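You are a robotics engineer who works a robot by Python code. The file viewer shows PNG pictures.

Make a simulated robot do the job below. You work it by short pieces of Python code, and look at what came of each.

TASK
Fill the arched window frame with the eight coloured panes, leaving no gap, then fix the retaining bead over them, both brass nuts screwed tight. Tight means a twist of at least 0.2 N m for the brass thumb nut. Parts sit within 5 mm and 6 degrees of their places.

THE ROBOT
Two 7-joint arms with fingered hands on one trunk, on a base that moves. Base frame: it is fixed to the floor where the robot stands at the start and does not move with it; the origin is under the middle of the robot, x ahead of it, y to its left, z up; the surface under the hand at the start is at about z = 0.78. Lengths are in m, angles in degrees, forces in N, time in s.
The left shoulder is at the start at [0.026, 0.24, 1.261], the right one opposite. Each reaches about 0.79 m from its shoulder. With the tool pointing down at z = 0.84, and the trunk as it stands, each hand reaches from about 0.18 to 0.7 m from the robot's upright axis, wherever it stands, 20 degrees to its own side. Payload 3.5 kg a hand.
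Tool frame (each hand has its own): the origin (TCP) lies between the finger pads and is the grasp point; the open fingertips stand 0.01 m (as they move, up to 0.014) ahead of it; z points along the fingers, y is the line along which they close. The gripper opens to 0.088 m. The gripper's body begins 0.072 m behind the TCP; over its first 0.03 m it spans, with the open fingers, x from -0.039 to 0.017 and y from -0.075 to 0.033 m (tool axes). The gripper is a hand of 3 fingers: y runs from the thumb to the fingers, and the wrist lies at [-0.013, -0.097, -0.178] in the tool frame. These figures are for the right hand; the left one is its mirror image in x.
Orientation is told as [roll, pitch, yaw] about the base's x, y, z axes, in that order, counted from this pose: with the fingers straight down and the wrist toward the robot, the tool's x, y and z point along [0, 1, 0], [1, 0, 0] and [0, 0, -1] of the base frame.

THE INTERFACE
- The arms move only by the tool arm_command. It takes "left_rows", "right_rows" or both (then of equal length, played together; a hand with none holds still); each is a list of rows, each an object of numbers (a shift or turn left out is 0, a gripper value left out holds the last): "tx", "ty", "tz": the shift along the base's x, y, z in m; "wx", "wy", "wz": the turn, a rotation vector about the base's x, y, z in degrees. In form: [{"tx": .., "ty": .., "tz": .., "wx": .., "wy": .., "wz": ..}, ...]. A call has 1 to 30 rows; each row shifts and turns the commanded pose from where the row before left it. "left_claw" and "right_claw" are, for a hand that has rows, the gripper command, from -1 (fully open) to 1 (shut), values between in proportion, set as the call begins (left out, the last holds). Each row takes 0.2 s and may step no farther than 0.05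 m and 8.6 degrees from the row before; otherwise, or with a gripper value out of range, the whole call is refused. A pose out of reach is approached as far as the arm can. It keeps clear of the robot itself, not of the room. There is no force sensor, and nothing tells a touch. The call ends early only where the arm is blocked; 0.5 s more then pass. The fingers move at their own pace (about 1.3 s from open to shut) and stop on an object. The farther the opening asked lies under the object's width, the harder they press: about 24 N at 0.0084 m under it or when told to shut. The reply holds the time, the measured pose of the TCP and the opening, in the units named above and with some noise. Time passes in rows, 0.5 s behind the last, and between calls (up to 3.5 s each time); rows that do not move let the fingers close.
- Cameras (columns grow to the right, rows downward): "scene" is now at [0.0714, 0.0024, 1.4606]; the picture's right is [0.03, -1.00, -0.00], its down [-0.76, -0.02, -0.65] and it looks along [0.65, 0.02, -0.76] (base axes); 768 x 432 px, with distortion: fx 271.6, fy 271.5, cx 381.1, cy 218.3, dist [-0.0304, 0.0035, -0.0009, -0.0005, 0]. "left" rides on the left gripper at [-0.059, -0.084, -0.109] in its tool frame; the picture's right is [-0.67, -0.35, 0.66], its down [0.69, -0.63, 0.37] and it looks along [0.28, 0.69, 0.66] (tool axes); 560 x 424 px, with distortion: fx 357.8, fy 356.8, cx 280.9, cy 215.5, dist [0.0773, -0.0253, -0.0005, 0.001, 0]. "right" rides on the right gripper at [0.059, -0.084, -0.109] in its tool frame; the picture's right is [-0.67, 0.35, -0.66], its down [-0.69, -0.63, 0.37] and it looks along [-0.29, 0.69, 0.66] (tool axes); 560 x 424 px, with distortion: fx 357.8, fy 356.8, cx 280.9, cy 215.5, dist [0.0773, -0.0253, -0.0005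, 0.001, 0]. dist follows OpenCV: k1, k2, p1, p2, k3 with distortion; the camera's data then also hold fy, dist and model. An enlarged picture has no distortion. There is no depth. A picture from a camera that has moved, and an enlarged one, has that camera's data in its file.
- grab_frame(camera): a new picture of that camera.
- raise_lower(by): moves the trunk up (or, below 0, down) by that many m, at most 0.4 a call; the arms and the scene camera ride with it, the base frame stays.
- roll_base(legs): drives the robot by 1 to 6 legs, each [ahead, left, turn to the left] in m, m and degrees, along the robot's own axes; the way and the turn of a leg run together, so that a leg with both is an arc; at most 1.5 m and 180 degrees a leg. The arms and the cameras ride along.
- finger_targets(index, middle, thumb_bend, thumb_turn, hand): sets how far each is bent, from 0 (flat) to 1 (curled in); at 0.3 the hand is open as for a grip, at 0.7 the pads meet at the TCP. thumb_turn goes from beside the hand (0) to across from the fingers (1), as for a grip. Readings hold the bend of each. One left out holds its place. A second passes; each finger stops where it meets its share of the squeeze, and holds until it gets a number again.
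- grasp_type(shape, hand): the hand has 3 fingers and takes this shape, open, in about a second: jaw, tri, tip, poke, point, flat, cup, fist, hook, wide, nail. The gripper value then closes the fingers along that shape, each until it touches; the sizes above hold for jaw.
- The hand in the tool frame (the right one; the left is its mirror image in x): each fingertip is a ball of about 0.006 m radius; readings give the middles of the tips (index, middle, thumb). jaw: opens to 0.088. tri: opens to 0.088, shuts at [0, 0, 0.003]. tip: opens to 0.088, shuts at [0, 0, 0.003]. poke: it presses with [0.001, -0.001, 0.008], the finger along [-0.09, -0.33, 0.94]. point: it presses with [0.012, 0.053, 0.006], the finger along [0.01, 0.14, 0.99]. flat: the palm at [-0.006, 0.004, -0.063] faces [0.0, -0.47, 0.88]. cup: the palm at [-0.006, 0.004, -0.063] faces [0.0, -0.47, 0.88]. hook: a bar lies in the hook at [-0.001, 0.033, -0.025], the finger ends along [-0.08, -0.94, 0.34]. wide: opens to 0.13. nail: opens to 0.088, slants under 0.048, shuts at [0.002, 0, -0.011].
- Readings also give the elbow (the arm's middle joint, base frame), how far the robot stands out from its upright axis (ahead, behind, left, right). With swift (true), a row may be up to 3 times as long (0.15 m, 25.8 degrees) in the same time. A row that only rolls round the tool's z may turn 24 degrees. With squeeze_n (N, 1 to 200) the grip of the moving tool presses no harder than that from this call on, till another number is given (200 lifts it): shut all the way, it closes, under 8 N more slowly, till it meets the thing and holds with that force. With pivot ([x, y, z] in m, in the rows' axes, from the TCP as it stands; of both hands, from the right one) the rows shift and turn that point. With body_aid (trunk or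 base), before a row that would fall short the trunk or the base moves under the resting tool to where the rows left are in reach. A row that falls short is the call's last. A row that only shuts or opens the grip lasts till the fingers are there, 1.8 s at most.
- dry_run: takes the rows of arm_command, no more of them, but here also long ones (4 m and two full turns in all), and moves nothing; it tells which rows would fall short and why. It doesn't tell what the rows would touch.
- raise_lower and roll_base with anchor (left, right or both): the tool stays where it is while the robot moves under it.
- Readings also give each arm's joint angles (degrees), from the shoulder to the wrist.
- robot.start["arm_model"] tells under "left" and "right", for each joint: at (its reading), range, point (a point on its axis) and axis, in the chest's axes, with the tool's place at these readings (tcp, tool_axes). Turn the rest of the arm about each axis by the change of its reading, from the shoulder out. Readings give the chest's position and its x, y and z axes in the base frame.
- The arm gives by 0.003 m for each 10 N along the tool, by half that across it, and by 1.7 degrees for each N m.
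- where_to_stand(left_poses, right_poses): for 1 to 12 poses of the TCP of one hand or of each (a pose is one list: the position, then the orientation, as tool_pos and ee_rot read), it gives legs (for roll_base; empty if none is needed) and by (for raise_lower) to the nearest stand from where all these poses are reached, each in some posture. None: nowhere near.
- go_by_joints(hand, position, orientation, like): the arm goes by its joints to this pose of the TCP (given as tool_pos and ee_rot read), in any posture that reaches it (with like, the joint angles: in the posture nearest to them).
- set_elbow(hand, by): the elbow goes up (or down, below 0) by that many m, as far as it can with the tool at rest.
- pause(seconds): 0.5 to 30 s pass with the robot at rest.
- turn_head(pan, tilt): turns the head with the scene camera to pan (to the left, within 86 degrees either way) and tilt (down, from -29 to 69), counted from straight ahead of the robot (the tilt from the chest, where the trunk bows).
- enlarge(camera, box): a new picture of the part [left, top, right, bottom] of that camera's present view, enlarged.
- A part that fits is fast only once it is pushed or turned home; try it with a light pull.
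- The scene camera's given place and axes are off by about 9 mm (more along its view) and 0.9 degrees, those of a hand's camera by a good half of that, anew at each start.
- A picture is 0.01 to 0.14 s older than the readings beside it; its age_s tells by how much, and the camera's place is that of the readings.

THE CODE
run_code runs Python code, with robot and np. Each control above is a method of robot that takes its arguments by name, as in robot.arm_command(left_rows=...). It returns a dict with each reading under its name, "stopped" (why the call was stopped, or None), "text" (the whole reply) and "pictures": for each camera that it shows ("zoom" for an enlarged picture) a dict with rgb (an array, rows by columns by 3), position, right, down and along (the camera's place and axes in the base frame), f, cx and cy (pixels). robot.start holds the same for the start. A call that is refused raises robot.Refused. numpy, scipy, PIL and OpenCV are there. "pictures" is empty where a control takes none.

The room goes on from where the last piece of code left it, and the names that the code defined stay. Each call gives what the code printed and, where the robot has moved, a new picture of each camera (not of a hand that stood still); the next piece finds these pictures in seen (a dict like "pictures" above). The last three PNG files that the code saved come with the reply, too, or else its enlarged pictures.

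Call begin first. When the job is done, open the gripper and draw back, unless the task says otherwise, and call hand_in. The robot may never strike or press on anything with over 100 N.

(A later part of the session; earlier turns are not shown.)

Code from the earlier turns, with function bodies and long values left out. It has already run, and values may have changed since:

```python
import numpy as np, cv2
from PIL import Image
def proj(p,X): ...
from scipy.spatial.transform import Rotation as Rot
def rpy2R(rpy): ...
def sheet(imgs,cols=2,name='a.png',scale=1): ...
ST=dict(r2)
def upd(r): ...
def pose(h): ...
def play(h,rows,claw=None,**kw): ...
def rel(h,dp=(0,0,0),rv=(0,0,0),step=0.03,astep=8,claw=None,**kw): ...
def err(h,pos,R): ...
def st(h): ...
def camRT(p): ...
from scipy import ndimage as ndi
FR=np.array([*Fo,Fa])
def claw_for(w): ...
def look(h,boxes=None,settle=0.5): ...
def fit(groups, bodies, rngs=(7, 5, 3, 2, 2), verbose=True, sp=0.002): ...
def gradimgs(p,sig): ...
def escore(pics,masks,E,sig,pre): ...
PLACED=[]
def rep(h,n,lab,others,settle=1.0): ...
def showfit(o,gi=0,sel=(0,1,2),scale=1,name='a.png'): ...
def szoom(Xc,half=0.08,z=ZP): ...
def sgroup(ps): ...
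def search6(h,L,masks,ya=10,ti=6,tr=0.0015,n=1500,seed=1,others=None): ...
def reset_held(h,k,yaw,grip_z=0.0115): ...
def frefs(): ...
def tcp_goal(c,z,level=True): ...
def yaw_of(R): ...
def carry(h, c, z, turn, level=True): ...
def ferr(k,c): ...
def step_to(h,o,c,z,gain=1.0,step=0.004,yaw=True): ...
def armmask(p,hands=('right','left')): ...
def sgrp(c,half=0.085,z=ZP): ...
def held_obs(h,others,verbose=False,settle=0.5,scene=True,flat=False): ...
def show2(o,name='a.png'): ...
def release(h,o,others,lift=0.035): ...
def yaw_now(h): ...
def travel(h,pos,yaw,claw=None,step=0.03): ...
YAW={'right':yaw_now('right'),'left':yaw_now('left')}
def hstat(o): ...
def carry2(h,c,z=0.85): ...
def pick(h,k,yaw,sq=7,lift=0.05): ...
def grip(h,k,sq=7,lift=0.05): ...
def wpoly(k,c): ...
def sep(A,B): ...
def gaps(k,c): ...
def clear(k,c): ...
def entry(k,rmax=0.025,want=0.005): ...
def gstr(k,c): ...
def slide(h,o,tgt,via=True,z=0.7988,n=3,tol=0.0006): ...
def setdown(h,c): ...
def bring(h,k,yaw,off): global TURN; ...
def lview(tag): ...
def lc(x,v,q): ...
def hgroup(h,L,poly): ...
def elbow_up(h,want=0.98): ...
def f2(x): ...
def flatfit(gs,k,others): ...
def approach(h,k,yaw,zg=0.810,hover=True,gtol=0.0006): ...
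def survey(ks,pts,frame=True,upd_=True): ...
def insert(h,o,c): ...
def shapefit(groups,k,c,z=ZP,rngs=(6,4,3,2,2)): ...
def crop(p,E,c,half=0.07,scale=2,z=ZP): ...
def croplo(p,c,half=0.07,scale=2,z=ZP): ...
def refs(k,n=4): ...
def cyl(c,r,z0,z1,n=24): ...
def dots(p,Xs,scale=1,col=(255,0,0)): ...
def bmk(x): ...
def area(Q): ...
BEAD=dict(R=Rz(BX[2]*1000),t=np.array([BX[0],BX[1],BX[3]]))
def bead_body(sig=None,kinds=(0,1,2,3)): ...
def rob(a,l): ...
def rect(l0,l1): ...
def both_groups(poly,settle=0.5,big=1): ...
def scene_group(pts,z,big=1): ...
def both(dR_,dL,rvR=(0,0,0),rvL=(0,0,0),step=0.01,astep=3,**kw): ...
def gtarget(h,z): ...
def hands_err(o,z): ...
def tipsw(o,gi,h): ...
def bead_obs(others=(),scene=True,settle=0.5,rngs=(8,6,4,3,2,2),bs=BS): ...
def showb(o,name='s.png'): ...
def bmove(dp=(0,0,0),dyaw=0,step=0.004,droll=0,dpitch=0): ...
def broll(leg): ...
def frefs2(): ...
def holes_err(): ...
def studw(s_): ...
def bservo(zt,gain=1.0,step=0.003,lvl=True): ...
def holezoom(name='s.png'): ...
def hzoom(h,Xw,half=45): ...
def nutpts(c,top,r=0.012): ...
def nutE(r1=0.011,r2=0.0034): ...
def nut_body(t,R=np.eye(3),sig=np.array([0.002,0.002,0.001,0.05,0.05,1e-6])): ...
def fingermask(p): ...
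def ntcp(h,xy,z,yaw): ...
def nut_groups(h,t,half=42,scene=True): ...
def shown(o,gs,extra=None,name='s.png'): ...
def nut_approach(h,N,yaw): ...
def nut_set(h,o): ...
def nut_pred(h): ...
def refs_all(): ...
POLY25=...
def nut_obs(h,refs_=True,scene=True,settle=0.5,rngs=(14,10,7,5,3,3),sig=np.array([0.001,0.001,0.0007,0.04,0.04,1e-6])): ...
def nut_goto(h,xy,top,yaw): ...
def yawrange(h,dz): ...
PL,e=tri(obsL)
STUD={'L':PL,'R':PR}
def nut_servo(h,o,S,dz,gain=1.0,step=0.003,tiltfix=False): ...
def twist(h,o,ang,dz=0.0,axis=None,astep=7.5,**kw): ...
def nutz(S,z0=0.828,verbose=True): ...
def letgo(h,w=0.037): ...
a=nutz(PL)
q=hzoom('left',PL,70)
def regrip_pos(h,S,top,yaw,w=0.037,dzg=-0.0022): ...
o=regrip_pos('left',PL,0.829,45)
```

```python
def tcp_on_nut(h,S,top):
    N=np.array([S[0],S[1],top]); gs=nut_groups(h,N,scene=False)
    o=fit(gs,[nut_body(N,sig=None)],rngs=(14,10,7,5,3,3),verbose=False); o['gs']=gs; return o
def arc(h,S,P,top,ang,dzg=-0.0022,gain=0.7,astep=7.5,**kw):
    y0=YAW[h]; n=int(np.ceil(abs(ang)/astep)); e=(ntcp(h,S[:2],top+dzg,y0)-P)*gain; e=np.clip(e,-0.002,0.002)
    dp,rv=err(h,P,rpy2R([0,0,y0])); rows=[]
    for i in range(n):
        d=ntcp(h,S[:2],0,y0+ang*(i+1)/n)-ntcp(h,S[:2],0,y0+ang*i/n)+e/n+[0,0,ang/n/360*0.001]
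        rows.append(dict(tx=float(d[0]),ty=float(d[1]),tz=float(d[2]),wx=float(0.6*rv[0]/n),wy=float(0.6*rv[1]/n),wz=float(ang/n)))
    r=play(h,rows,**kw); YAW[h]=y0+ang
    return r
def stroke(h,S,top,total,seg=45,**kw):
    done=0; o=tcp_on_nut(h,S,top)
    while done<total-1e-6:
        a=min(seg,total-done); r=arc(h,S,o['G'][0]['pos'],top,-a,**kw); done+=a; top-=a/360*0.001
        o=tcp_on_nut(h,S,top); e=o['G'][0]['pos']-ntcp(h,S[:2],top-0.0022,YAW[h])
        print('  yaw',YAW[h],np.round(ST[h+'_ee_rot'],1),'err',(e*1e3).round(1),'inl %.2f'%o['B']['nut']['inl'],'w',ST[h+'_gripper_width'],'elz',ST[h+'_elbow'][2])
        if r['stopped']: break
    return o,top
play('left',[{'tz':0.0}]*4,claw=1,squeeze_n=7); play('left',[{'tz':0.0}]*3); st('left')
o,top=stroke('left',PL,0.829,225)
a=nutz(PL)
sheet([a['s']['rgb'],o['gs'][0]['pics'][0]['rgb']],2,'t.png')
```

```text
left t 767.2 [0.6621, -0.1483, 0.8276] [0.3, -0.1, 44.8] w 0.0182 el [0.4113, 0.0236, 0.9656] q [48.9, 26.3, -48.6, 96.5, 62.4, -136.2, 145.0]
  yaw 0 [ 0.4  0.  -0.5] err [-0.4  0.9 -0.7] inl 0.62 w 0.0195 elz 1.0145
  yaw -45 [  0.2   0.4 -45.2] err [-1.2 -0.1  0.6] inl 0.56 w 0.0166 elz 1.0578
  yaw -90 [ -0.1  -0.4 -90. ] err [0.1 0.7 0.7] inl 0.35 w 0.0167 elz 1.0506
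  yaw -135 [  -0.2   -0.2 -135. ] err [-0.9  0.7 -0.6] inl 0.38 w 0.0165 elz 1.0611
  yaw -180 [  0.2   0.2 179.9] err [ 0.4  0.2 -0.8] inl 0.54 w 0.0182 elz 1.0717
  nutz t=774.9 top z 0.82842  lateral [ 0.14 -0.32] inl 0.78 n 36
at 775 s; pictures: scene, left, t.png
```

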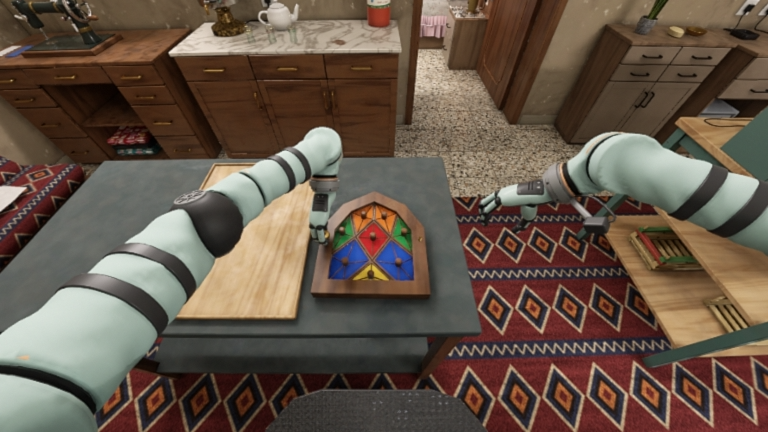

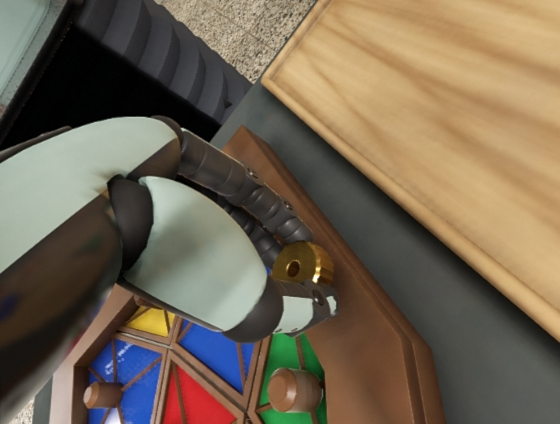

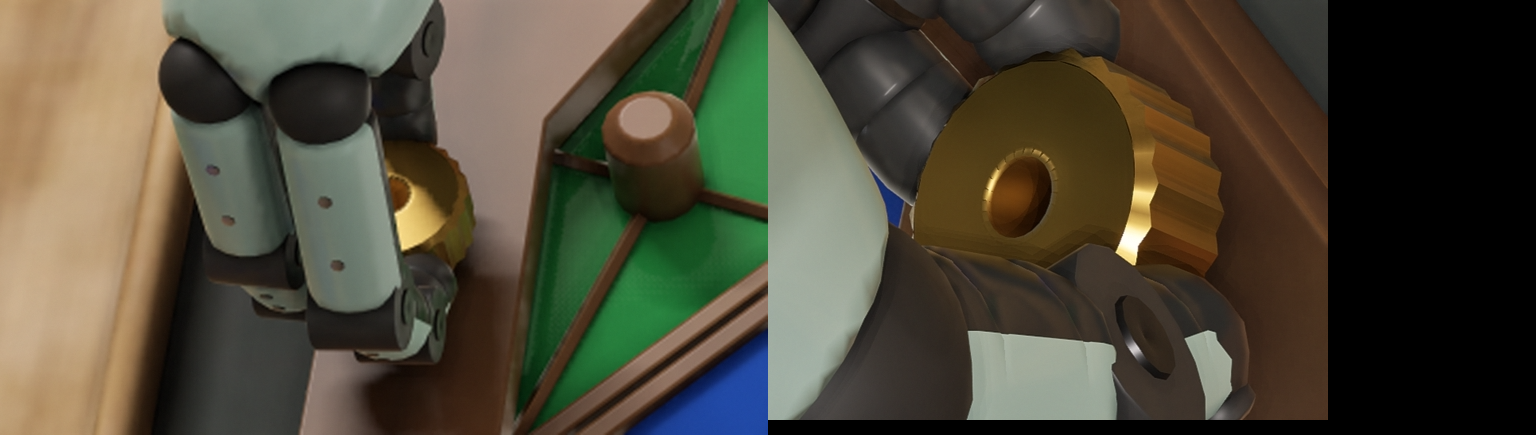

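```python
def back(h,S,top,yawview=-70):
    letgo(h); rel(h,[0,0,0.02],step=0.007)
    travel(h,ntcp(h,S[:2],top+0.018,yawview),yawview); upd(robot.pause(seconds=0.5))
    return nutz(S,top)
import io,contextlib
for k in range(2):
    a=back('left',PL,top); top=a['X'][2]
    with contextlib.redirect_stdout(io.StringIO()) as f_: o=regrip_pos('left',PL,top,45)
    print(f_.getvalue().strip().split('\n')[-1])
    play('left',[{'tz':0.0}]*4,claw=1,squeeze_n=7); play('left',[{'tz':0.0}]*3)
    o,top=stroke('left',PL,top,225)
a=back('left',PL,top); top=a['X'][2]
sheet([a['s']['rgb'],o['gs'][0]['pics'][0]['rgb']],2,'t.png')
```

```text
nutz t=782.0 top z 0.82849  lateral [ 0.04 -0.08] inl 0.84 n 79
   3 inl 0.54 [0.7 0.4 0.5] [ 0.2 -0.1 -0.1]
  yaw 0 [0.3 0.3 0. ] err [-0.5  0.4  0.6] inl 0.55 w 0.0159 elz 1.0412
  yaw -45 [ -0.1  -0.4 -44.9] err [ 0.3 -0.7 -0.5] inl 0.47 w 0.0161 elz 1.0877
  yaw -90 [  0.1   0.  -90.2] err [-0.3  1.4  0.2] inl 0.40 w 0.016 elz 1.0737
  yaw -135 [   0.1    0.1 -135.1] err [0.3 0.5 0.2] inl 0.31 w 0.016 elz 1.0728
  yaw -180 [  0.2  -0.1 179.9] err [ 1.8  0.5 -0.1] inl 0.51 w 0.016 elz 1.0773
  nutz t=807.3 top z 0.82783  lateral [ 0.06 -0.15] inl 0.84 n 79
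   2 inl 0.56 [ 0.5 -0.8 -0.7] [ 0.1  0.4 -0.1]
  yaw 0 [ 0.4 -0.1 -0.3] err [-1.4 -0.5  0.8] inl 0.61 w 0.0162 elz 1.055
  yaw -45 [ -0.3   0.  -45.1] err [ 0.8  0.9 -0.3] inl 0.43 w 0.0169 elz 1.1048
  yaw -90 [ -0.2  -0.2 -90.2] err [ 0.3  1.  -0. ] inl 0.34 w 0.0171 elz 1.0808
  yaw -135 [  -0.1    0.3 -134.8] err [ 0.5  0.2 -0.5] inl 0.41 w 0.0171 elz 1.0782
  yaw -180 [   0.2    0.  -179.8] err [ 0.9  0.8 -0.6] inl 0.62 w 0.0168 elz 1.0777
  nutz t=831.9 top z 0.82718  lateral [ 0.07 -0.15] inl 0.78 n 79
at 832 s; pictures: scene, left, t.png
```

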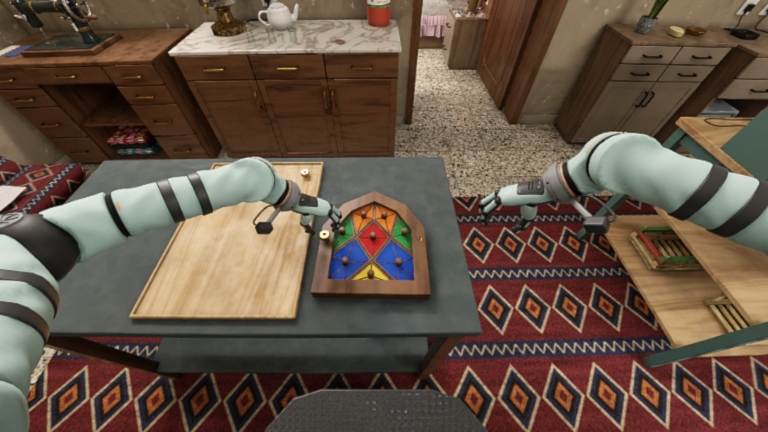

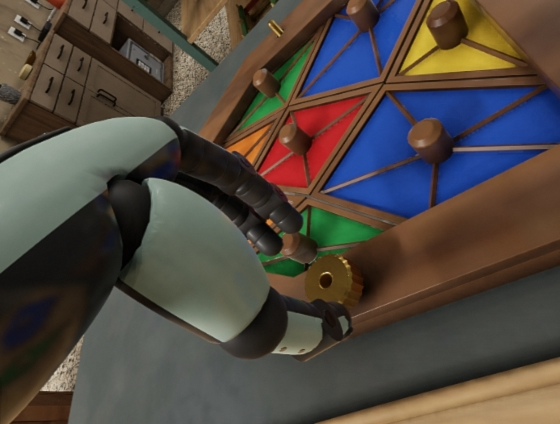

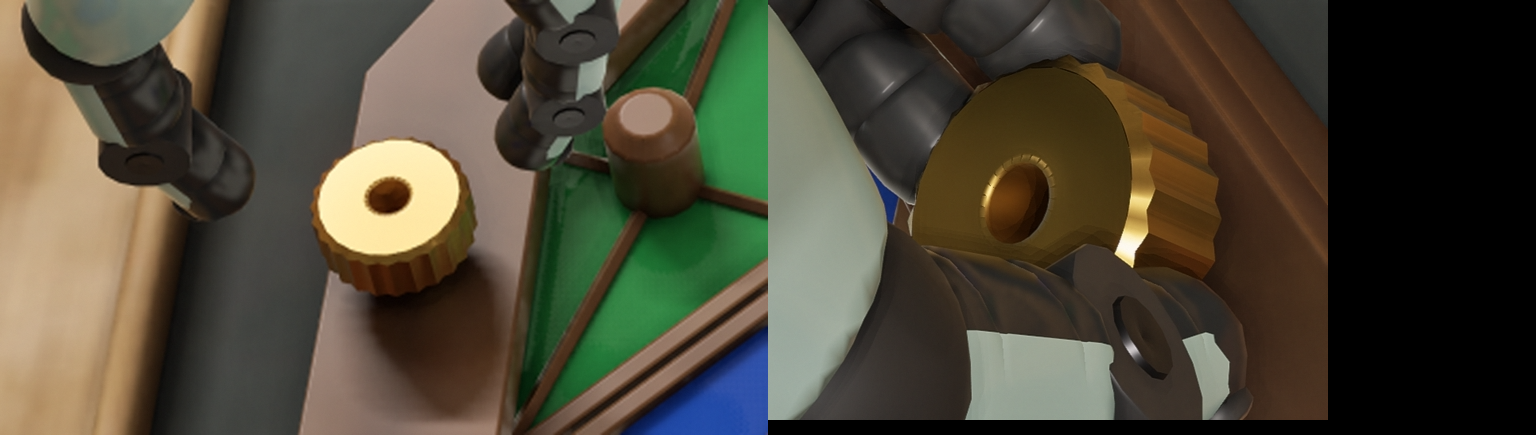

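```python
def strip(h,o,S,top,rel_=True,span=70,r=0.0121):
    q=o['G'][0]['pics'][0]; c=np.array(q['position']); az=np.arctan2(c[1]-S[1],c[0]-S[0])
    th=az+np.radians(np.arange(-span,span+0.01,0.25)); rows=[]
    prof=[(rr,0.0) for rr in np.arange(0.0095,0.0111,0.0001)]+[(0.0111+(r-0.0111)*k/10,-0.0001*k) for k in range(10)]+[(r,-dz) for dz in np.arange(0.001,0.0125,0.0001)]
    for rr,dz in prof:
        uv=proj(q,np.stack([S[0]+rr*np.cos(th),S[1]+rr*np.sin(th),np.full(len(th),top+dz)],1))
        rows.append(np.stack([ndi.map_coordinates(q['rgb'][...,k].astype(float),[uv[:,1],uv[:,0]],order=1) for k in range(3)],-1))
    im=np.array(rows); im=np.clip(255*(im/255)**0.7,0,255).astype(np.uint8)
    return im,np.degrees(az)
STR=[]
def stroke(h,S,top,total,seg=45,**kw):
    done=0; o=tcp_on_nut(h,S,top); STR.clear(); STR.append(strip(h,o,S,top))
    while done<total-1e-6:
        a=min(seg,total-done); r=arc(h,S,o['G'][0]['pos'],top,-a,**kw); done+=a; top-=a/360*0.001
        o=tcp_on_nut(h,S,top); e=o['G'][0]['pos']-ntcp(h,S[:2],top-0.0022,YAW[h]); STR.append(strip(h,o,S,top))
        print('  yaw',YAW[h],np.round(ST[h+'_ee_rot'],1),'err',(e*1e3).round(1),'inl %.2f'%o['B']['nut']['inl'],'w',ST[h+'_gripper_width'],'az-yaw %.1f'%((STR[-1][1]-YAW[h])%360))
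        if r['stopped']: break
    Image.fromarray(np.concatenate([s[0] for s in STR],0)).save('u.png')
    return o,top
def grip(h,S,top,yaw,n=7):
    with contextlib.redirect_stdout(io.StringIO()) as f_: o=regrip_pos(h,S,top,yaw)
    print(f_.getvalue().strip().split('\n')[-1])
    play(h,[{'tz':0.0}]*4,claw=1,squeeze_n=n); play(h,[{'tz':0.0}]*3)
grip('left',PL,top,45)
o,top=stroke('left',PL,top,225)
a=back('left',PL,top); top=a['X'][2]
```

```text
4 inl 0.60 [0.1 0.1 0.6] [0.9 0.8 0.7]
  yaw 0 [0.2 0.1 0.1] err [-1.1 -0.  -0. ] inl 0.63 w 0.0192 az-yaw 212.3
  yaw -45 [  0.   -0.2 -45.2] err [-0.1  0.4 -0.6] inl 0.58 w 0.0191 az-yaw 211.8
  yaw -90 [ -0.1  -0.1 -89.9] err [ 0.8  0.7 -0.2] inl 0.44 w 0.0182 az-yaw 212.0
  yaw -135 [   0.1   -0.2 -135. ] err [-0.6  0.3 -0.2] inl 0.35 w 0.0175 az-yaw 212.3
  yaw -180 [   0.3    0.  -179.8] err [ 0.8 -1.1  1.4] inl 0.09 w 0.0169 az-yaw 211.6
  nutz t=858.5 top z 0.82662  lateral [ 0.07 -0.15] inl 0.81 n 78
at 858 s; pictures: scene, left, u.png
```

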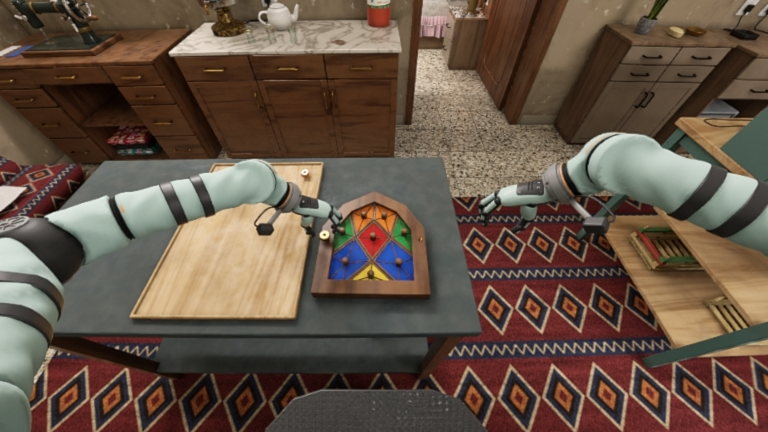

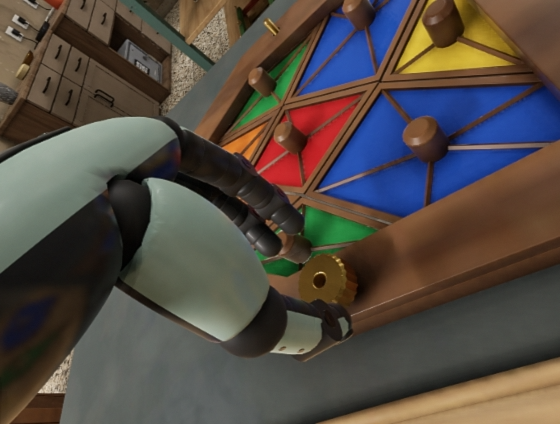

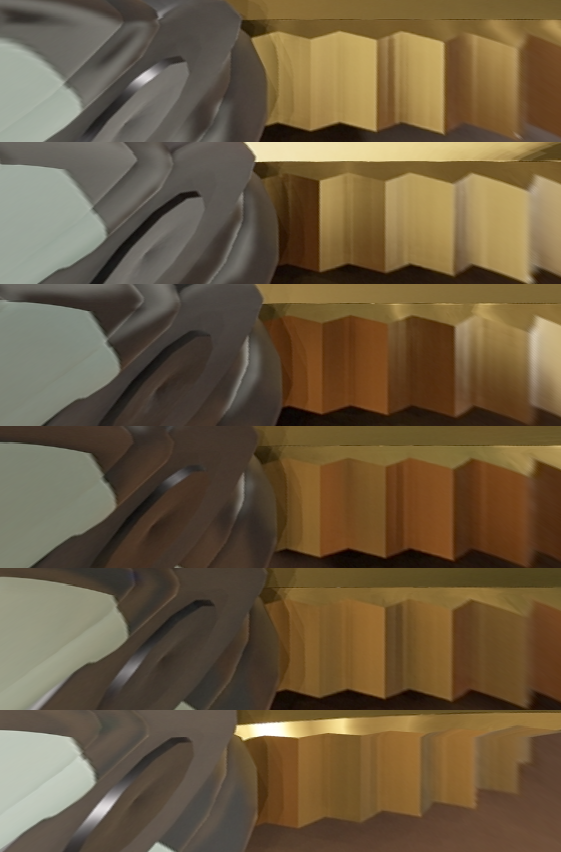

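```python
def tcp_on_nut(h,S,top):
    N=np.array([S[0],S[1],top]); gs=nut_groups(h,N,scene=False); best=None
    for rn in ((14,10,7,5,3,3),(24,16,10,7,5,3,3),(8,5,3,3)):
        o=fit(gs,[nut_body(N,sig=None)],rngs=rn,verbose=False)
        if best is None or o['B']['nut']['inl']>best['B']['nut']['inl']: best=o
        if best['B']['nut']['inl']>0.33: break
    if best['B']['nut']['inl']<0.22: best['G'][0]['pos']=pose(h)[0]+[0,0.0006,0]; print('   (fit failed)')
    best['gs']=gs; return best
grip('left',PL,top,45)
o,top=stroke('left',PL,top,225)
a=back('left',PL,top); top=a['X'][2]
```

```text
2 inl 0.62 [ 0.3  0.2 -0.6] [ 0.3 -0.1 -0.6]
  yaw 0 [-0.1  0.   0.3] err [-0.2  0.3  0. ] inl 0.60 w 0.0171 az-yaw 212.4
  yaw -45 [ -0.1   0.1 -44.8] err [1.1 0.7 0.7] inl 0.47 w 0.0171 az-yaw 212.5
  yaw -90 [  0.2  -0.2 -90.1] err [-0.6  0.2 -0.1] inl 0.43 w 0.0181 az-yaw 212.6
  yaw -135 [   0.    -0.1 -135.1] err [-0.7 -0.8 -1.1] inl 0.30 w 0.0179 az-yaw 212.3
  yaw -180 [  -0.4    0.  -179.9] err [0.7 1.8 0.4] inl 0.52 w 0.0187 az-yaw 212.2
  nutz t=883.1 top z 0.82600  lateral [ 0.03 -0.07] inl 0.80 n 80
at 883 s; pictures: scene, u.png
```

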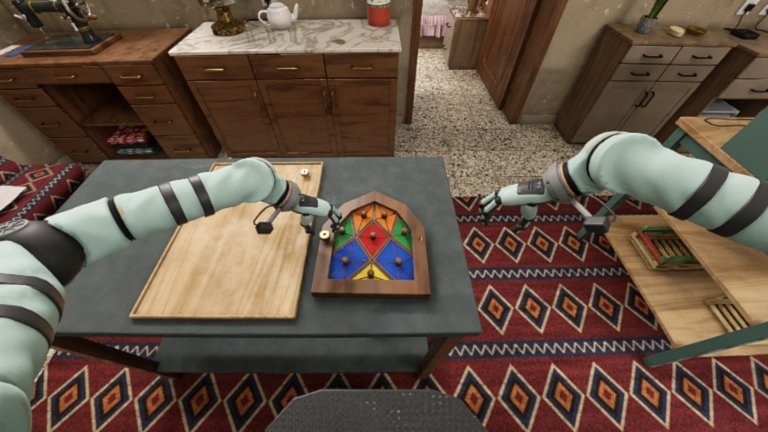

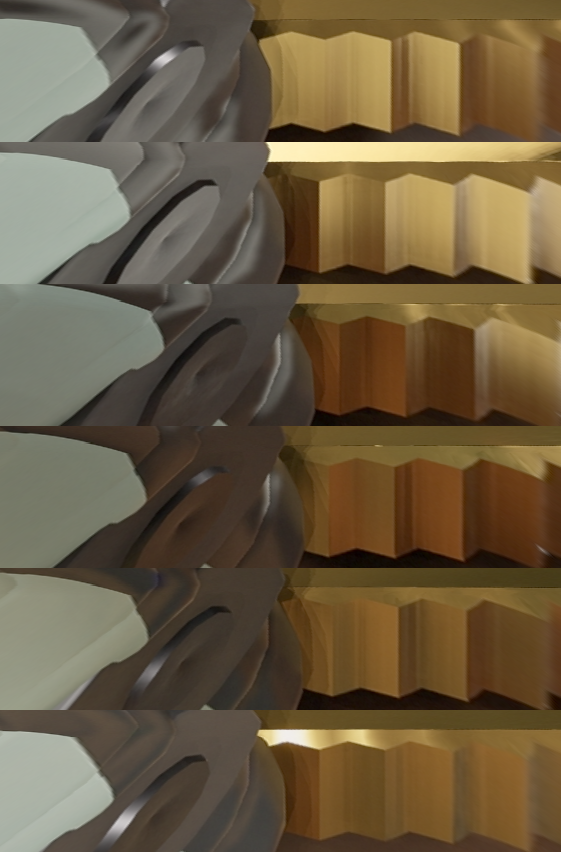

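```python
grip('left',PL,top,45)
o,top=stroke('left',PL,top,150,seg=25)
a=nutz(PL,top)
```

```text
3 inl 0.57 [-0.5 -0.5  0.4] [ 0.1  0.4 -0.1]
  yaw 20 [ 0.   0.1 20. ] err [-0.1 -1.4 -1. ] inl 0.44 w 0.0175 az-yaw 212.6
  yaw -5 [ 0.2  0.2 -4.7] err [ 0.1 -0.3  0.5] inl 0.55 w 0.0188 az-yaw 213.0
  yaw -30 [  0.    0.  -29.7] err [ 1.  -0.8  0.1] inl 0.56 w 0.0186 az-yaw 212.6
  yaw -55 [ -0.2  -0.1 -54.7] err [-1.7  1.2  0.8] inl 0.56 w 0.0185 az-yaw 212.1
  yaw -80 [ -0.2   0.  -79.6] err [-1.1  0.7  0. ] inl 0.48 w 0.0185 az-yaw 212.4
  yaw -105 [  -0.1   -0.1 -104.9] err [ 0.3 -0.4 -0.5] inl 0.40 w 0.018 az-yaw 212.3
  nutz t=900.3 top z 0.82564  lateral [ 0.11 -0.26] inl 0.77 n 74
at 900 s; pictures: scene, left, u.png
```

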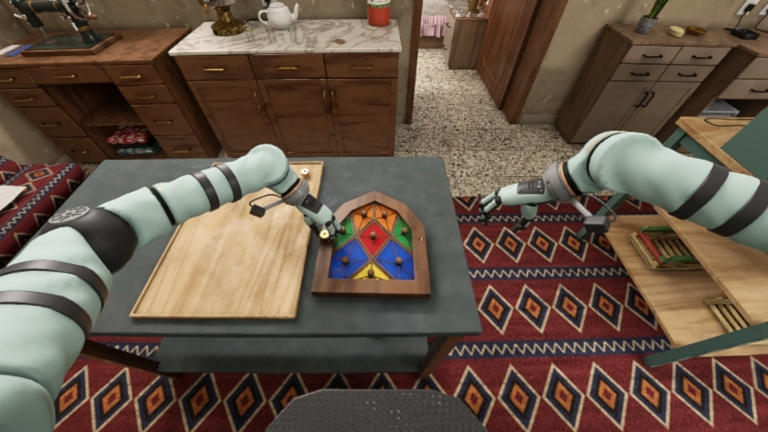

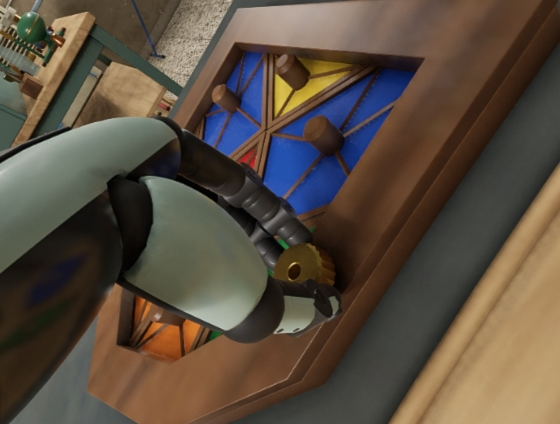

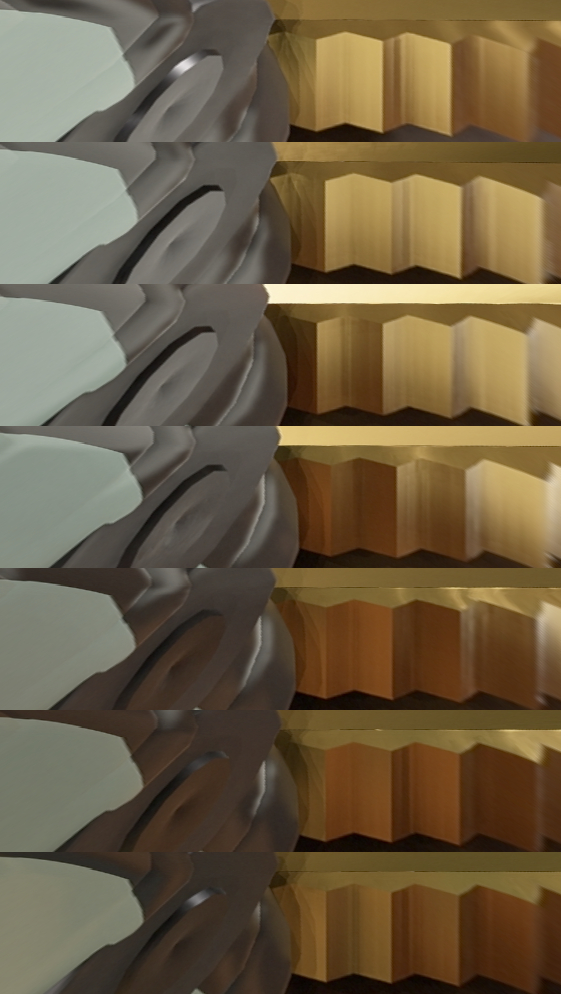

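```python
o,top=stroke('left',PL,top,75,seg=25)
a=nutz(PL,top)
```

```text
yaw -130 [   0.1   -0.1 -129.8] err [0.1 0.8 0.1] inl 0.37 w 0.0175 az-yaw 212.3
  yaw -155 [   0.     0.  -154.6] err [ 0.2  0.7 -0.2] inl 0.36 w 0.0175 az-yaw 212.7
  yaw -180 [   0.2    0.3 -179.8] err [1.4 1.1 0.6] inl 0.47 w 0.0174 az-yaw 212.5
  nutz t=903.7 top z 0.82565  lateral [ 0.23 -0.52] inl 0.73 n 33
at 904 s; pictures: scene, left, u.png
```

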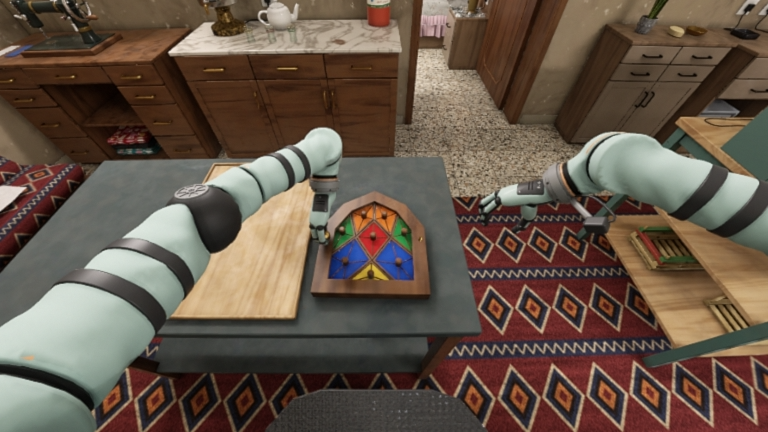

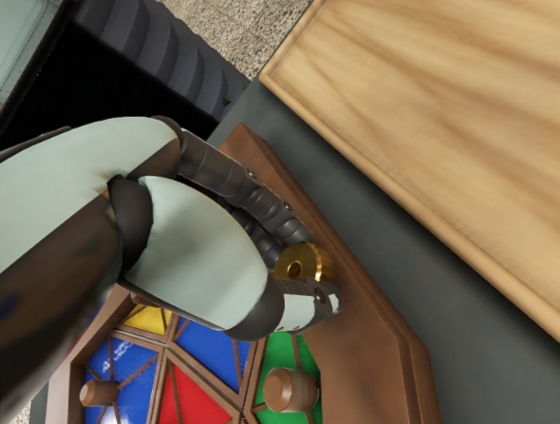

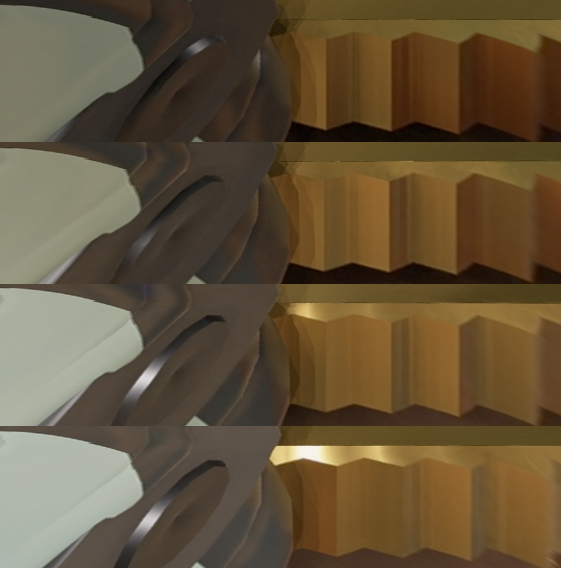

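```python
a=back('left',PL,0.8254); top=a['X'][2]
grip('left',PL,top,45)
o,top=stroke('left',PL,top,125,seg=25)
a=nutz(PL,top)
```

```text
nutz t=910.8 top z 0.82562  lateral [ 0.13 -0.29] inl 0.82 n 80
   4 inl 0.56 [-0.5  0.2  0.5] [-1.4  0.7 -0.5]
  yaw 20 [ 0.4  0.3 20.2] err [-0.7  0.5  1.9] inl 0.45 w 0.0195 az-yaw 212.2
  yaw -5 [-0.1  0.  -5. ] err [ 0.8 -0.9 -0.8] inl 0.58 w 0.019 az-yaw 212.5
  yaw -30 [ -0.2  -0.1 -29.7] err [-1.4 -0.7 -0.3] inl 0.54 w 0.0182 az-yaw 212.4
  yaw -55 [  0.2  -0.1 -54.7] err [-0.1 -0.3 -0.5] inl 0.42 w 0.0181 az-yaw 212.5
  yaw -80 [  0.2   0.  -79.6] err [0.6 0.8 0.4] inl 0.45 w 0.0179 az-yaw 212.4
  nutz t=928.5 top z 0.82547  lateral [ 0.13 -0.3 ] inl 0.75 n 79
at 928 s; pictures: scene, left, u.png
```

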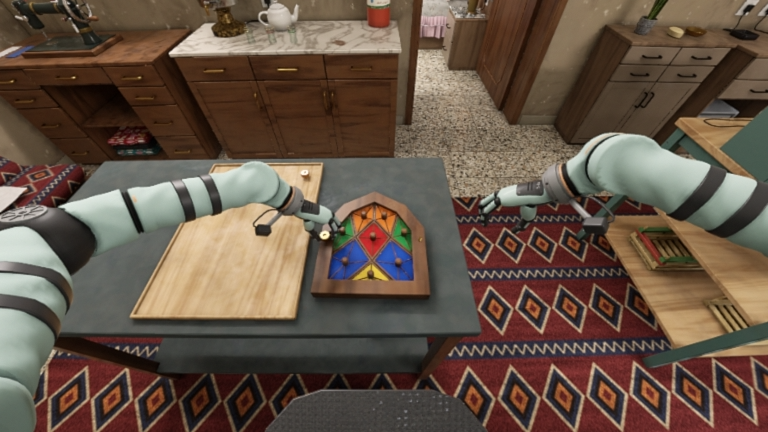

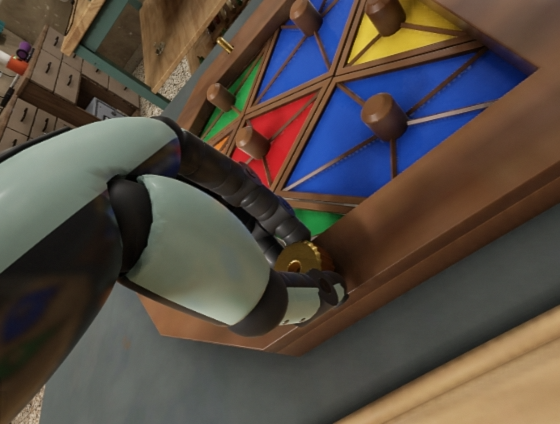

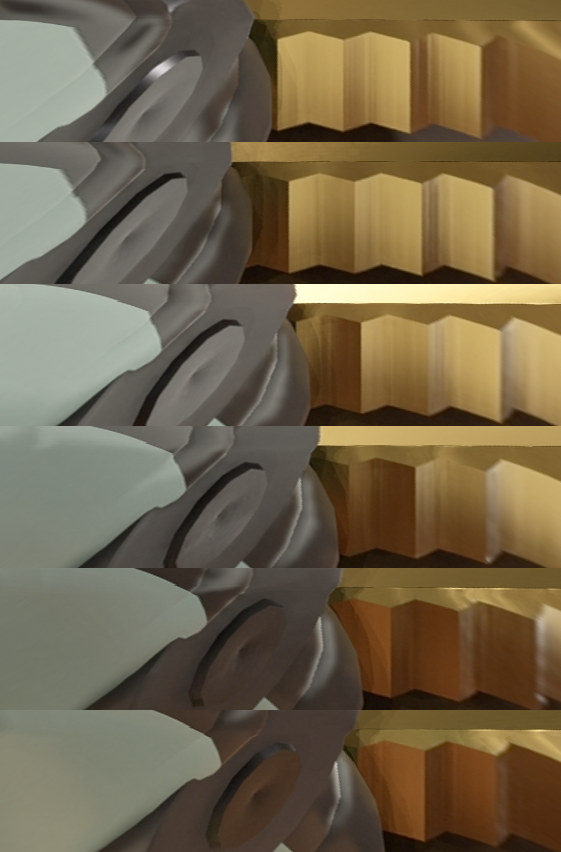

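```python
def handyaw(h):
    g=hgroup(h,look(h,settle=0),POLY25); g2=[g,scene_group([(pose(h)[0][:2],0.09)],0.805)]
    o1=fit(g2,refs_all(),verbose=False,rngs=(6,4,3,2,2)); G=o1['G'][0]; p=G['pics'][0]
    Rc,_=camRT(p); return G,Rc
def yawdiff(R0,R1): return np.degrees(Rot.from_matrix(R1@R0.T).as_rotvec())
G0,Rc0=handyaw('left'); e0=list(ST['left_ee_rot']); s0=szoom(PL[:2],0.025,0.822)
letgo('left'); upd(robot.pause(seconds=0.5))
G1,Rc1=handyaw('left'); print('spring back deg',yawdiff(Rc0,Rc1).round(2),'mm',((G1['pos']-G0['pos'])*1e3).round(2),e0,ST['left_ee_rot'])
s1=szoom(PL[:2],0.025,0.822)
sheet([s0['rgb'],s1['rgb']],2,'t.png')
print({k:v for k,v in ST.items() if 'left' in k})
```

```text
spring back deg [ 0.05  0.06 -0.41] mm [ 0.4   1.04 -0.89] [0.2, 0.0, -79.6] [0.2, 0.1, -80.0]
{'left_tool_pos': [0.6607, -0.1478, 0.8231], 'left_ee_rot': [0.2, 0.1, -80.0], 'left_gripper_width': 0.0358, 'left_shape': 'jaw', 'left_bend': [0.53, 0.53, 0.54, 1.0], 'left_fingertips': [[-0.0049, 0.0241, 0.0043], [0.0104, 0.0244, 0.0029], [0.0004, -0.0256, 0.0038]], 'left_joint angles': [68.1, 51.9, -76.3, 83.2, 123.3, -51.9, -40.4], 'left_elbow': [0.4368, 0.1114, 1.0956], 'trunk travel left (down, up)': [-0.238, 0.217], "left joints allow a turn about the tool's z of": [210.0, -20.0]}
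at 932 s; pictures: scene, left, t.png
```

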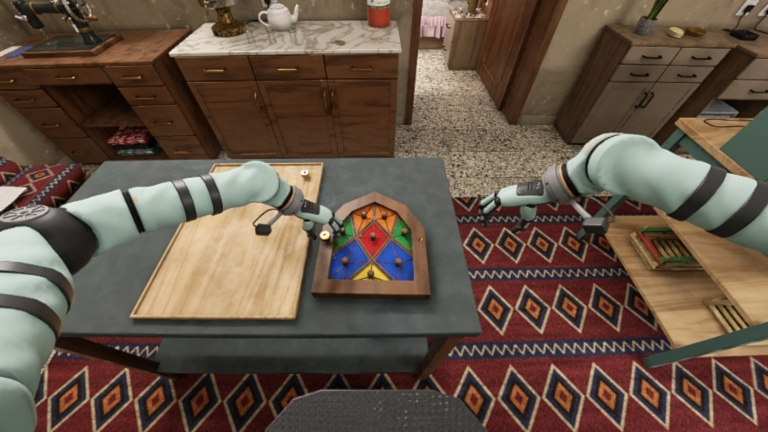

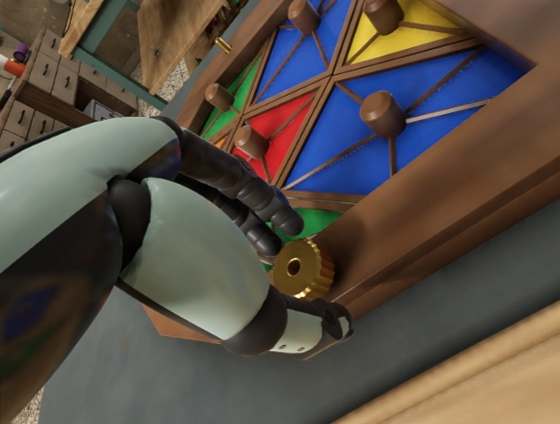

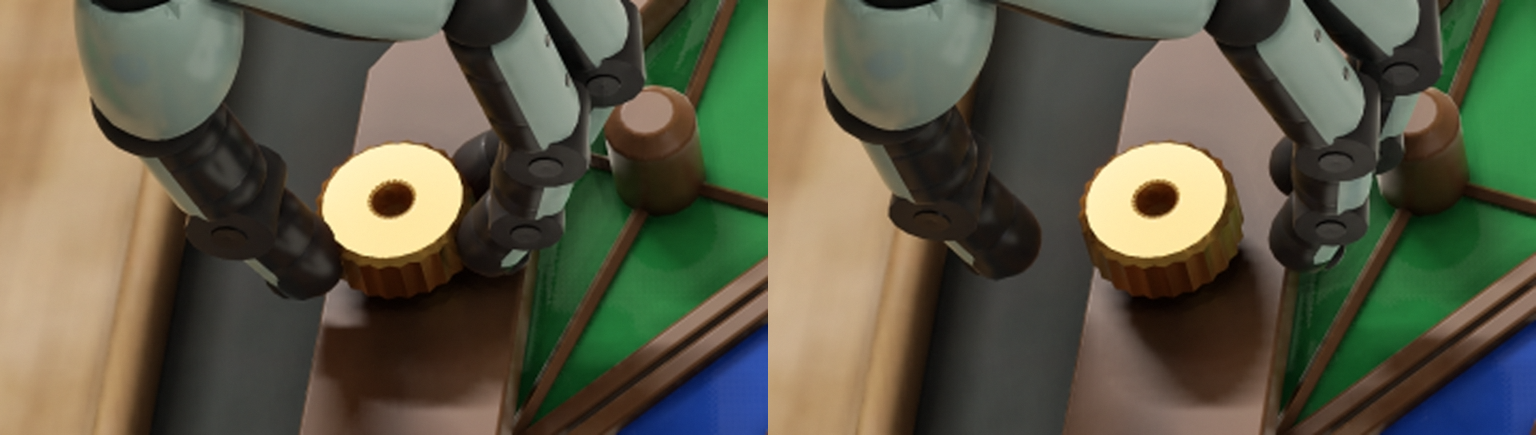

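```python
def phase(h,o,S,top,N=22):
    im,az=strip(h,o,S,top,r=0.0125); th=az+np.arange(-70,70.01,0.25)
    band=im[55:105].astype(float); pr=band.mean(0); brass=((band[...,0]-band[...,2])>0.25*band[...,0]).mean(0)>0.95
    brass=ndi.binary_erosion(brass,iterations=6)&(np.abs(th-az)<50)
    g=np.linalg.norm(ndi.gaussian_filter1d(pr,1.2,axis=0,order=1),axis=1)*brass
    z=(g**2*np.exp(1j*N*np.radians(th))).sum()/((g**2).sum()+1e-9)
    return (np.degrees(np.angle(z))/N)%(360/N),abs(z),im
def tighten(h,S,top,steps,seg=8,dzg=-0.0022):
    o=tcp_on_nut(h,S,top); ph,qy,im=phase(h,o,S,top); ims=[im]; print('  start phase %.1f q %.2f'%(ph,qy),ST[h+'_ee_rot'],ST[h+'_bend'],ST[h+'_gripper_width'])
    for k in range(steps):
        r=arc(h,S,o['G'][0]['pos'],top,-seg,dzg=dzg,gain=0.0,astep=3)
        o=tcp_on_nut(h,S,top); p2,qy,im=phase(h,o,S,top); ims.append(im); e=o['G'][0]['pos']-ntcp(h,S[:2],top+dzg,YAW[h])
        d=(ph-p2+4)%(360/22)-4; ph=p2
        print('  yaw',YAW[h],ST[h+'_ee_rot'],'nut turned %.1f q %.2f'%(d,qy),'err',(e*1e3).round(1),ST[h+'_bend'],ST[h+'_gripper_width'],np.round(np.array(ST[h+'_fingertips'])*1e3).tolist())
        if r['stopped']: break
    Image.fromarray(np.concatenate(ims,0)).save('u.png'); return o
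top=0.8255
rel('left',[0,0,0.02],step=0.007)
grip('left',PL,top,-45)
play('left',[{'tz':0.0}]*5,claw=1,squeeze_n=200)
o=tighten('left',PL,top,3)
s1=szoom(PL[:2],0.025,0.822); sheet([s1['rgb'],o['gs'][0]['pics'][0]['rgb']],2,'t.png')
```

```text
3 inl 0.61 [ 0.2  0.3 -0.5] [-1.1  1.5 -0.5]
  start phase 1.0 q 0.54 [-0.1, -0.1, -44.9] [0.66, 0.63, 0.61, 1.0] 0.0128
  yaw -53 [-0.1, 0.0, -52.6] nut turned -0.3 q 0.37 err [ 0.2 -1.4 -0.4] [0.65, 0.64, 0.61, 1.0] 0.0128 [[-7.0, 11.0, 4.0], [10.0, 12.0, 3.0], [-3.0, -15.0, 2.0]]
  yaw -61 [0.0, 0.0, -61.0] nut turned -0.3 q 0.61 err [ 1.  -0.4 -0.8] [0.65, 0.65, 0.61, 0.98] 0.0127 [[-7.0, 11.0, 4.0], [10.0, 12.0, 2.0], [-5.0, -15.0, 1.0]]
  yaw -69 [-0.2, -0.2, -68.5] nut turned 0.8 q 0.43 err [ 0.5 -1.6 -0.3] [0.64, 0.65, 0.61, 0.98] 0.013 [[-5.0, 11.0, 4.0], [10.0, 12.0, 2.0], [-5.0, -13.0, 2.0]]
at 945 s; pictures: scene, left, u.png, t.png
```

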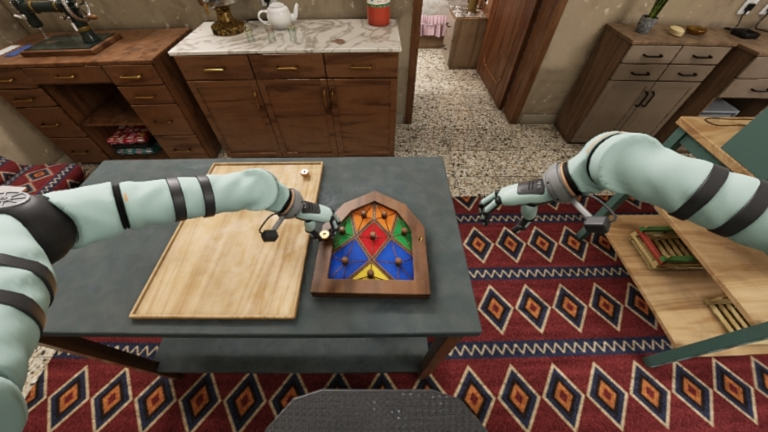

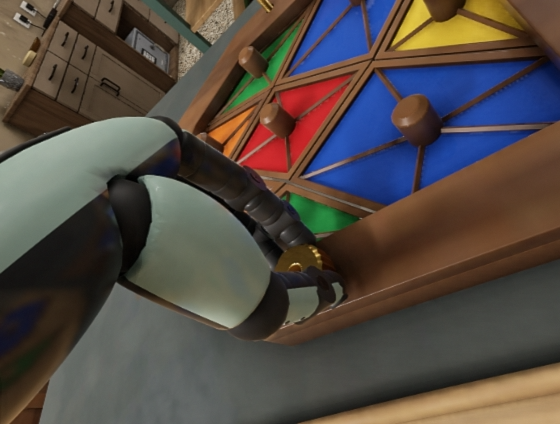

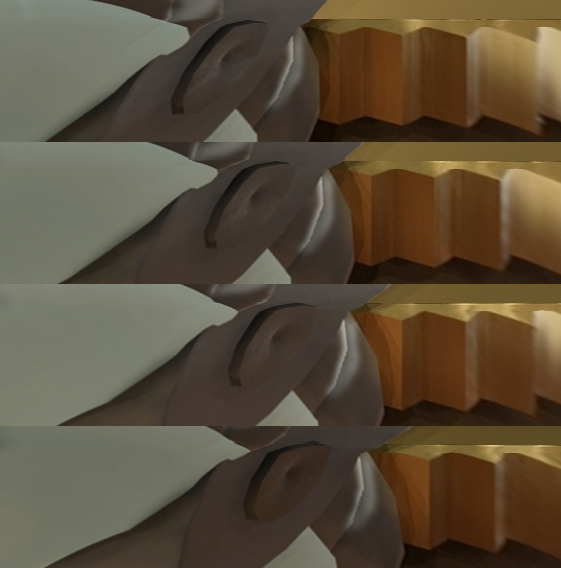

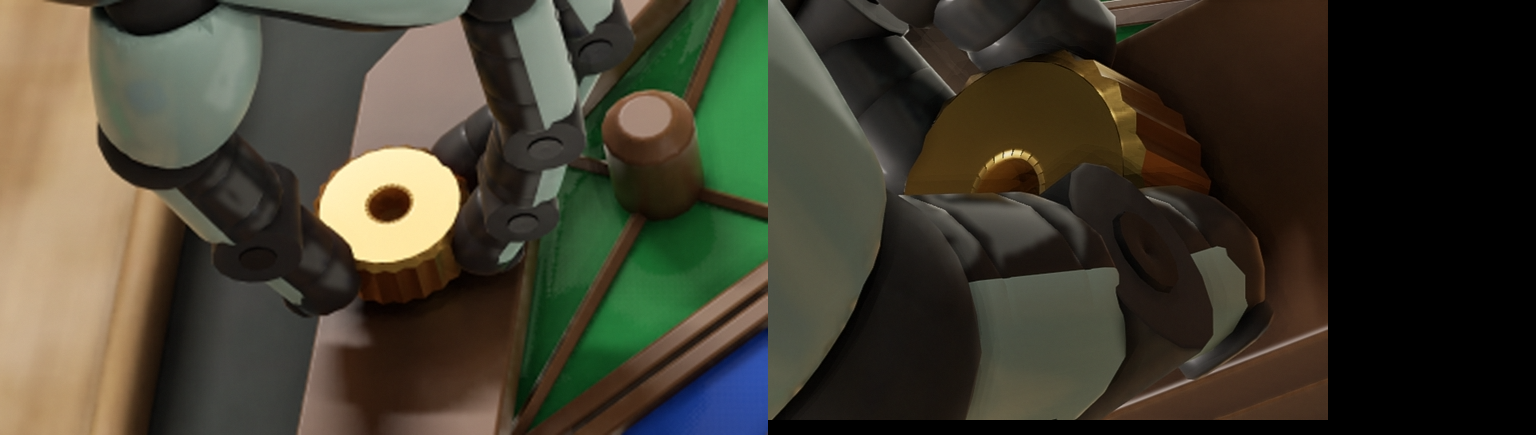

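```python
o=tighten('left',PL,top,2)
s1=szoom(PL[:2],0.025,0.822); sheet([s1['rgb'],o['gs'][0]['pics'][0]['rgb']],2,'t.png')
```

```text
start phase 0.8 q 0.45 [-0.2, -0.2, -68.5] [0.64, 0.65, 0.61, 0.98] 0.013
  yaw -77 [0.1, -0.1, -76.5] nut turned 8.8 q 0.57 err [-0.1 -1.7 -1.2] [0.64, 0.65, 0.61, 0.99] 0.0129 [[-6.0, 12.0, 4.0], [8.0, 12.0, 3.0], [-6.0, -15.0, 2.0]]
   (fit failed)
  yaw -85 [-0.1, 0.0, -84.8] nut turned 5.5 q 0.08 err [-0.1  1.6 -0.9] [0.75, 0.6, 0.63, 1.0] 0.0094 [[-2.0, -7.0, -2.0], [7.0, 16.0, 4.0], [4.0, -11.0, 1.0]]
at 947 s; pictures: scene, left, u.png, t.png
```

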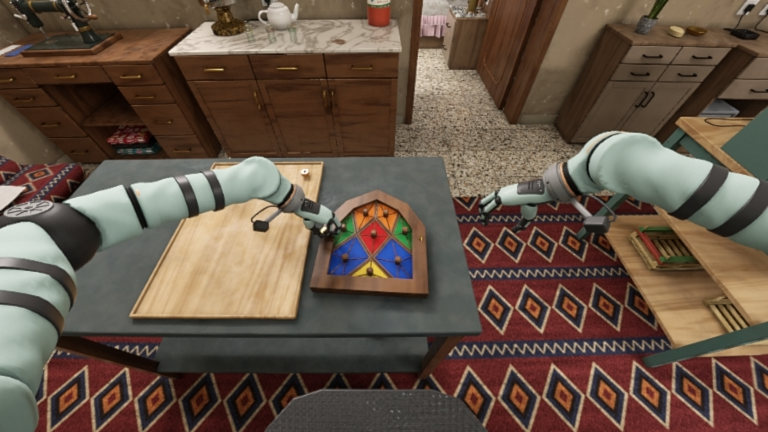

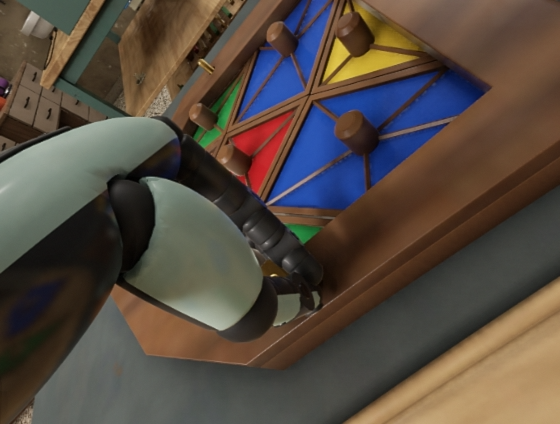

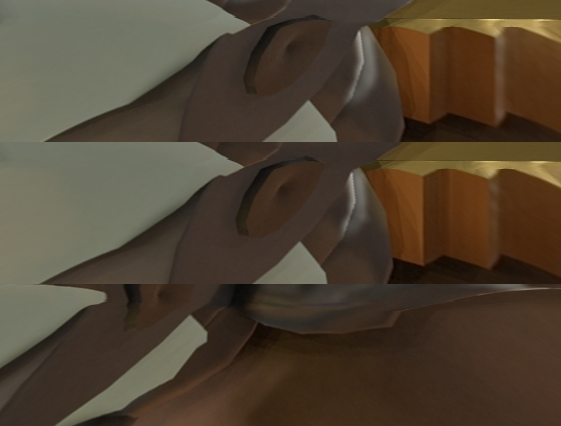

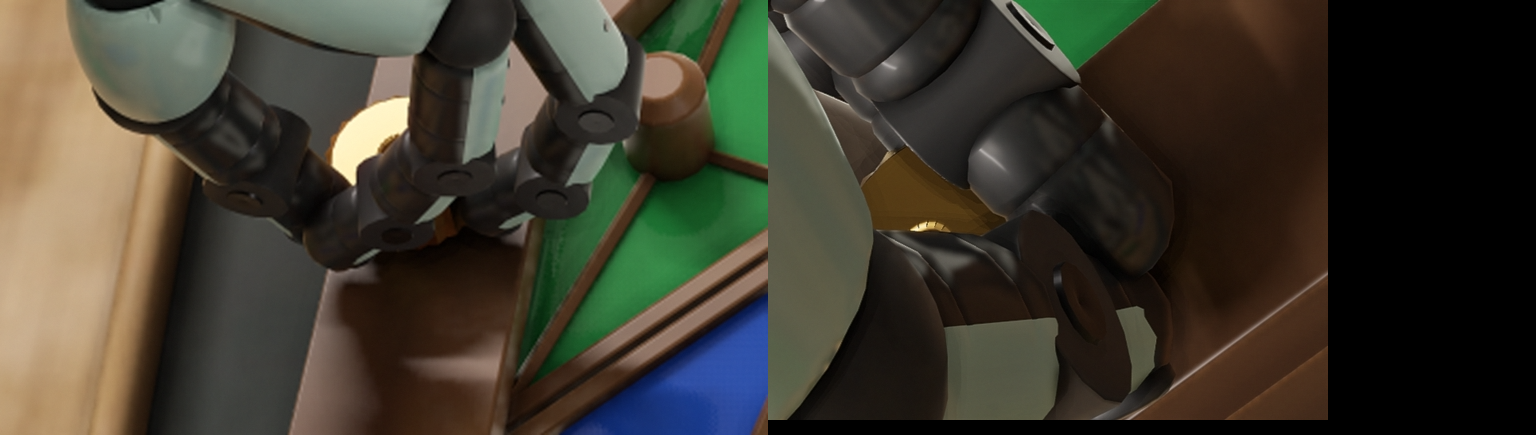

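```python
letgo('left',0.04); st('left'); print(ST['left_fingertips'])
rel('left',[0,0,0.035],step=0.007); st('left')
print(FR,BEAD if not isinstance(BEAD,dict) else {k:(v if k!='E' else 0) for k,v in BEAD.items()},PLACED, STUD)
s1=szoom((0.66,-0.27),0.16,0.81); Image.fromarray(s1['rgb']).save('t.png')
```

```text
left t 949.5 [0.6589, -0.1501, 0.8245] [-0.1, 0.1, -85.0] w 0.0386 el [0.4409, 0.1096, 1.0957] q [69.8, 51.0, -77.5, 81.1, 128.7, -55.4, -46.2]
[[-0.0044, 0.0256, 0.0032], [0.0095, 0.0253, 0.0035], [0.0, -0.0272, 0.0024]]
left t 951.0 [0.6593, -0.149, 0.8595] [0.0, 0.1, -85.0] w 0.0386 el [0.444, 0.117, 1.1203] q [73.9, 54.2, -78.3, 84.8, 131.0, -56.7, -43.1]
[ 0.5518 -0.2694  2.5663] {'R': array([[ 0.999 , -0.0448, -0.0009],
       [ 0.0448,  0.999 ,  0.0003],
       [ 0.0009, -0.0004,  1.    ]]), 't': array([ 0.5516, -0.2695,  0.8085])} ['B2', 'G2', 'O1', 'O2', 'G1', 'B1', 'R', 'Y'] {'L': array([ 0.6604, -0.1478,  0.8215]), 'R': array([ 0.6707, -0.3813,  0.8214])}
at 951 s; pictures: scene, left, t.png
```

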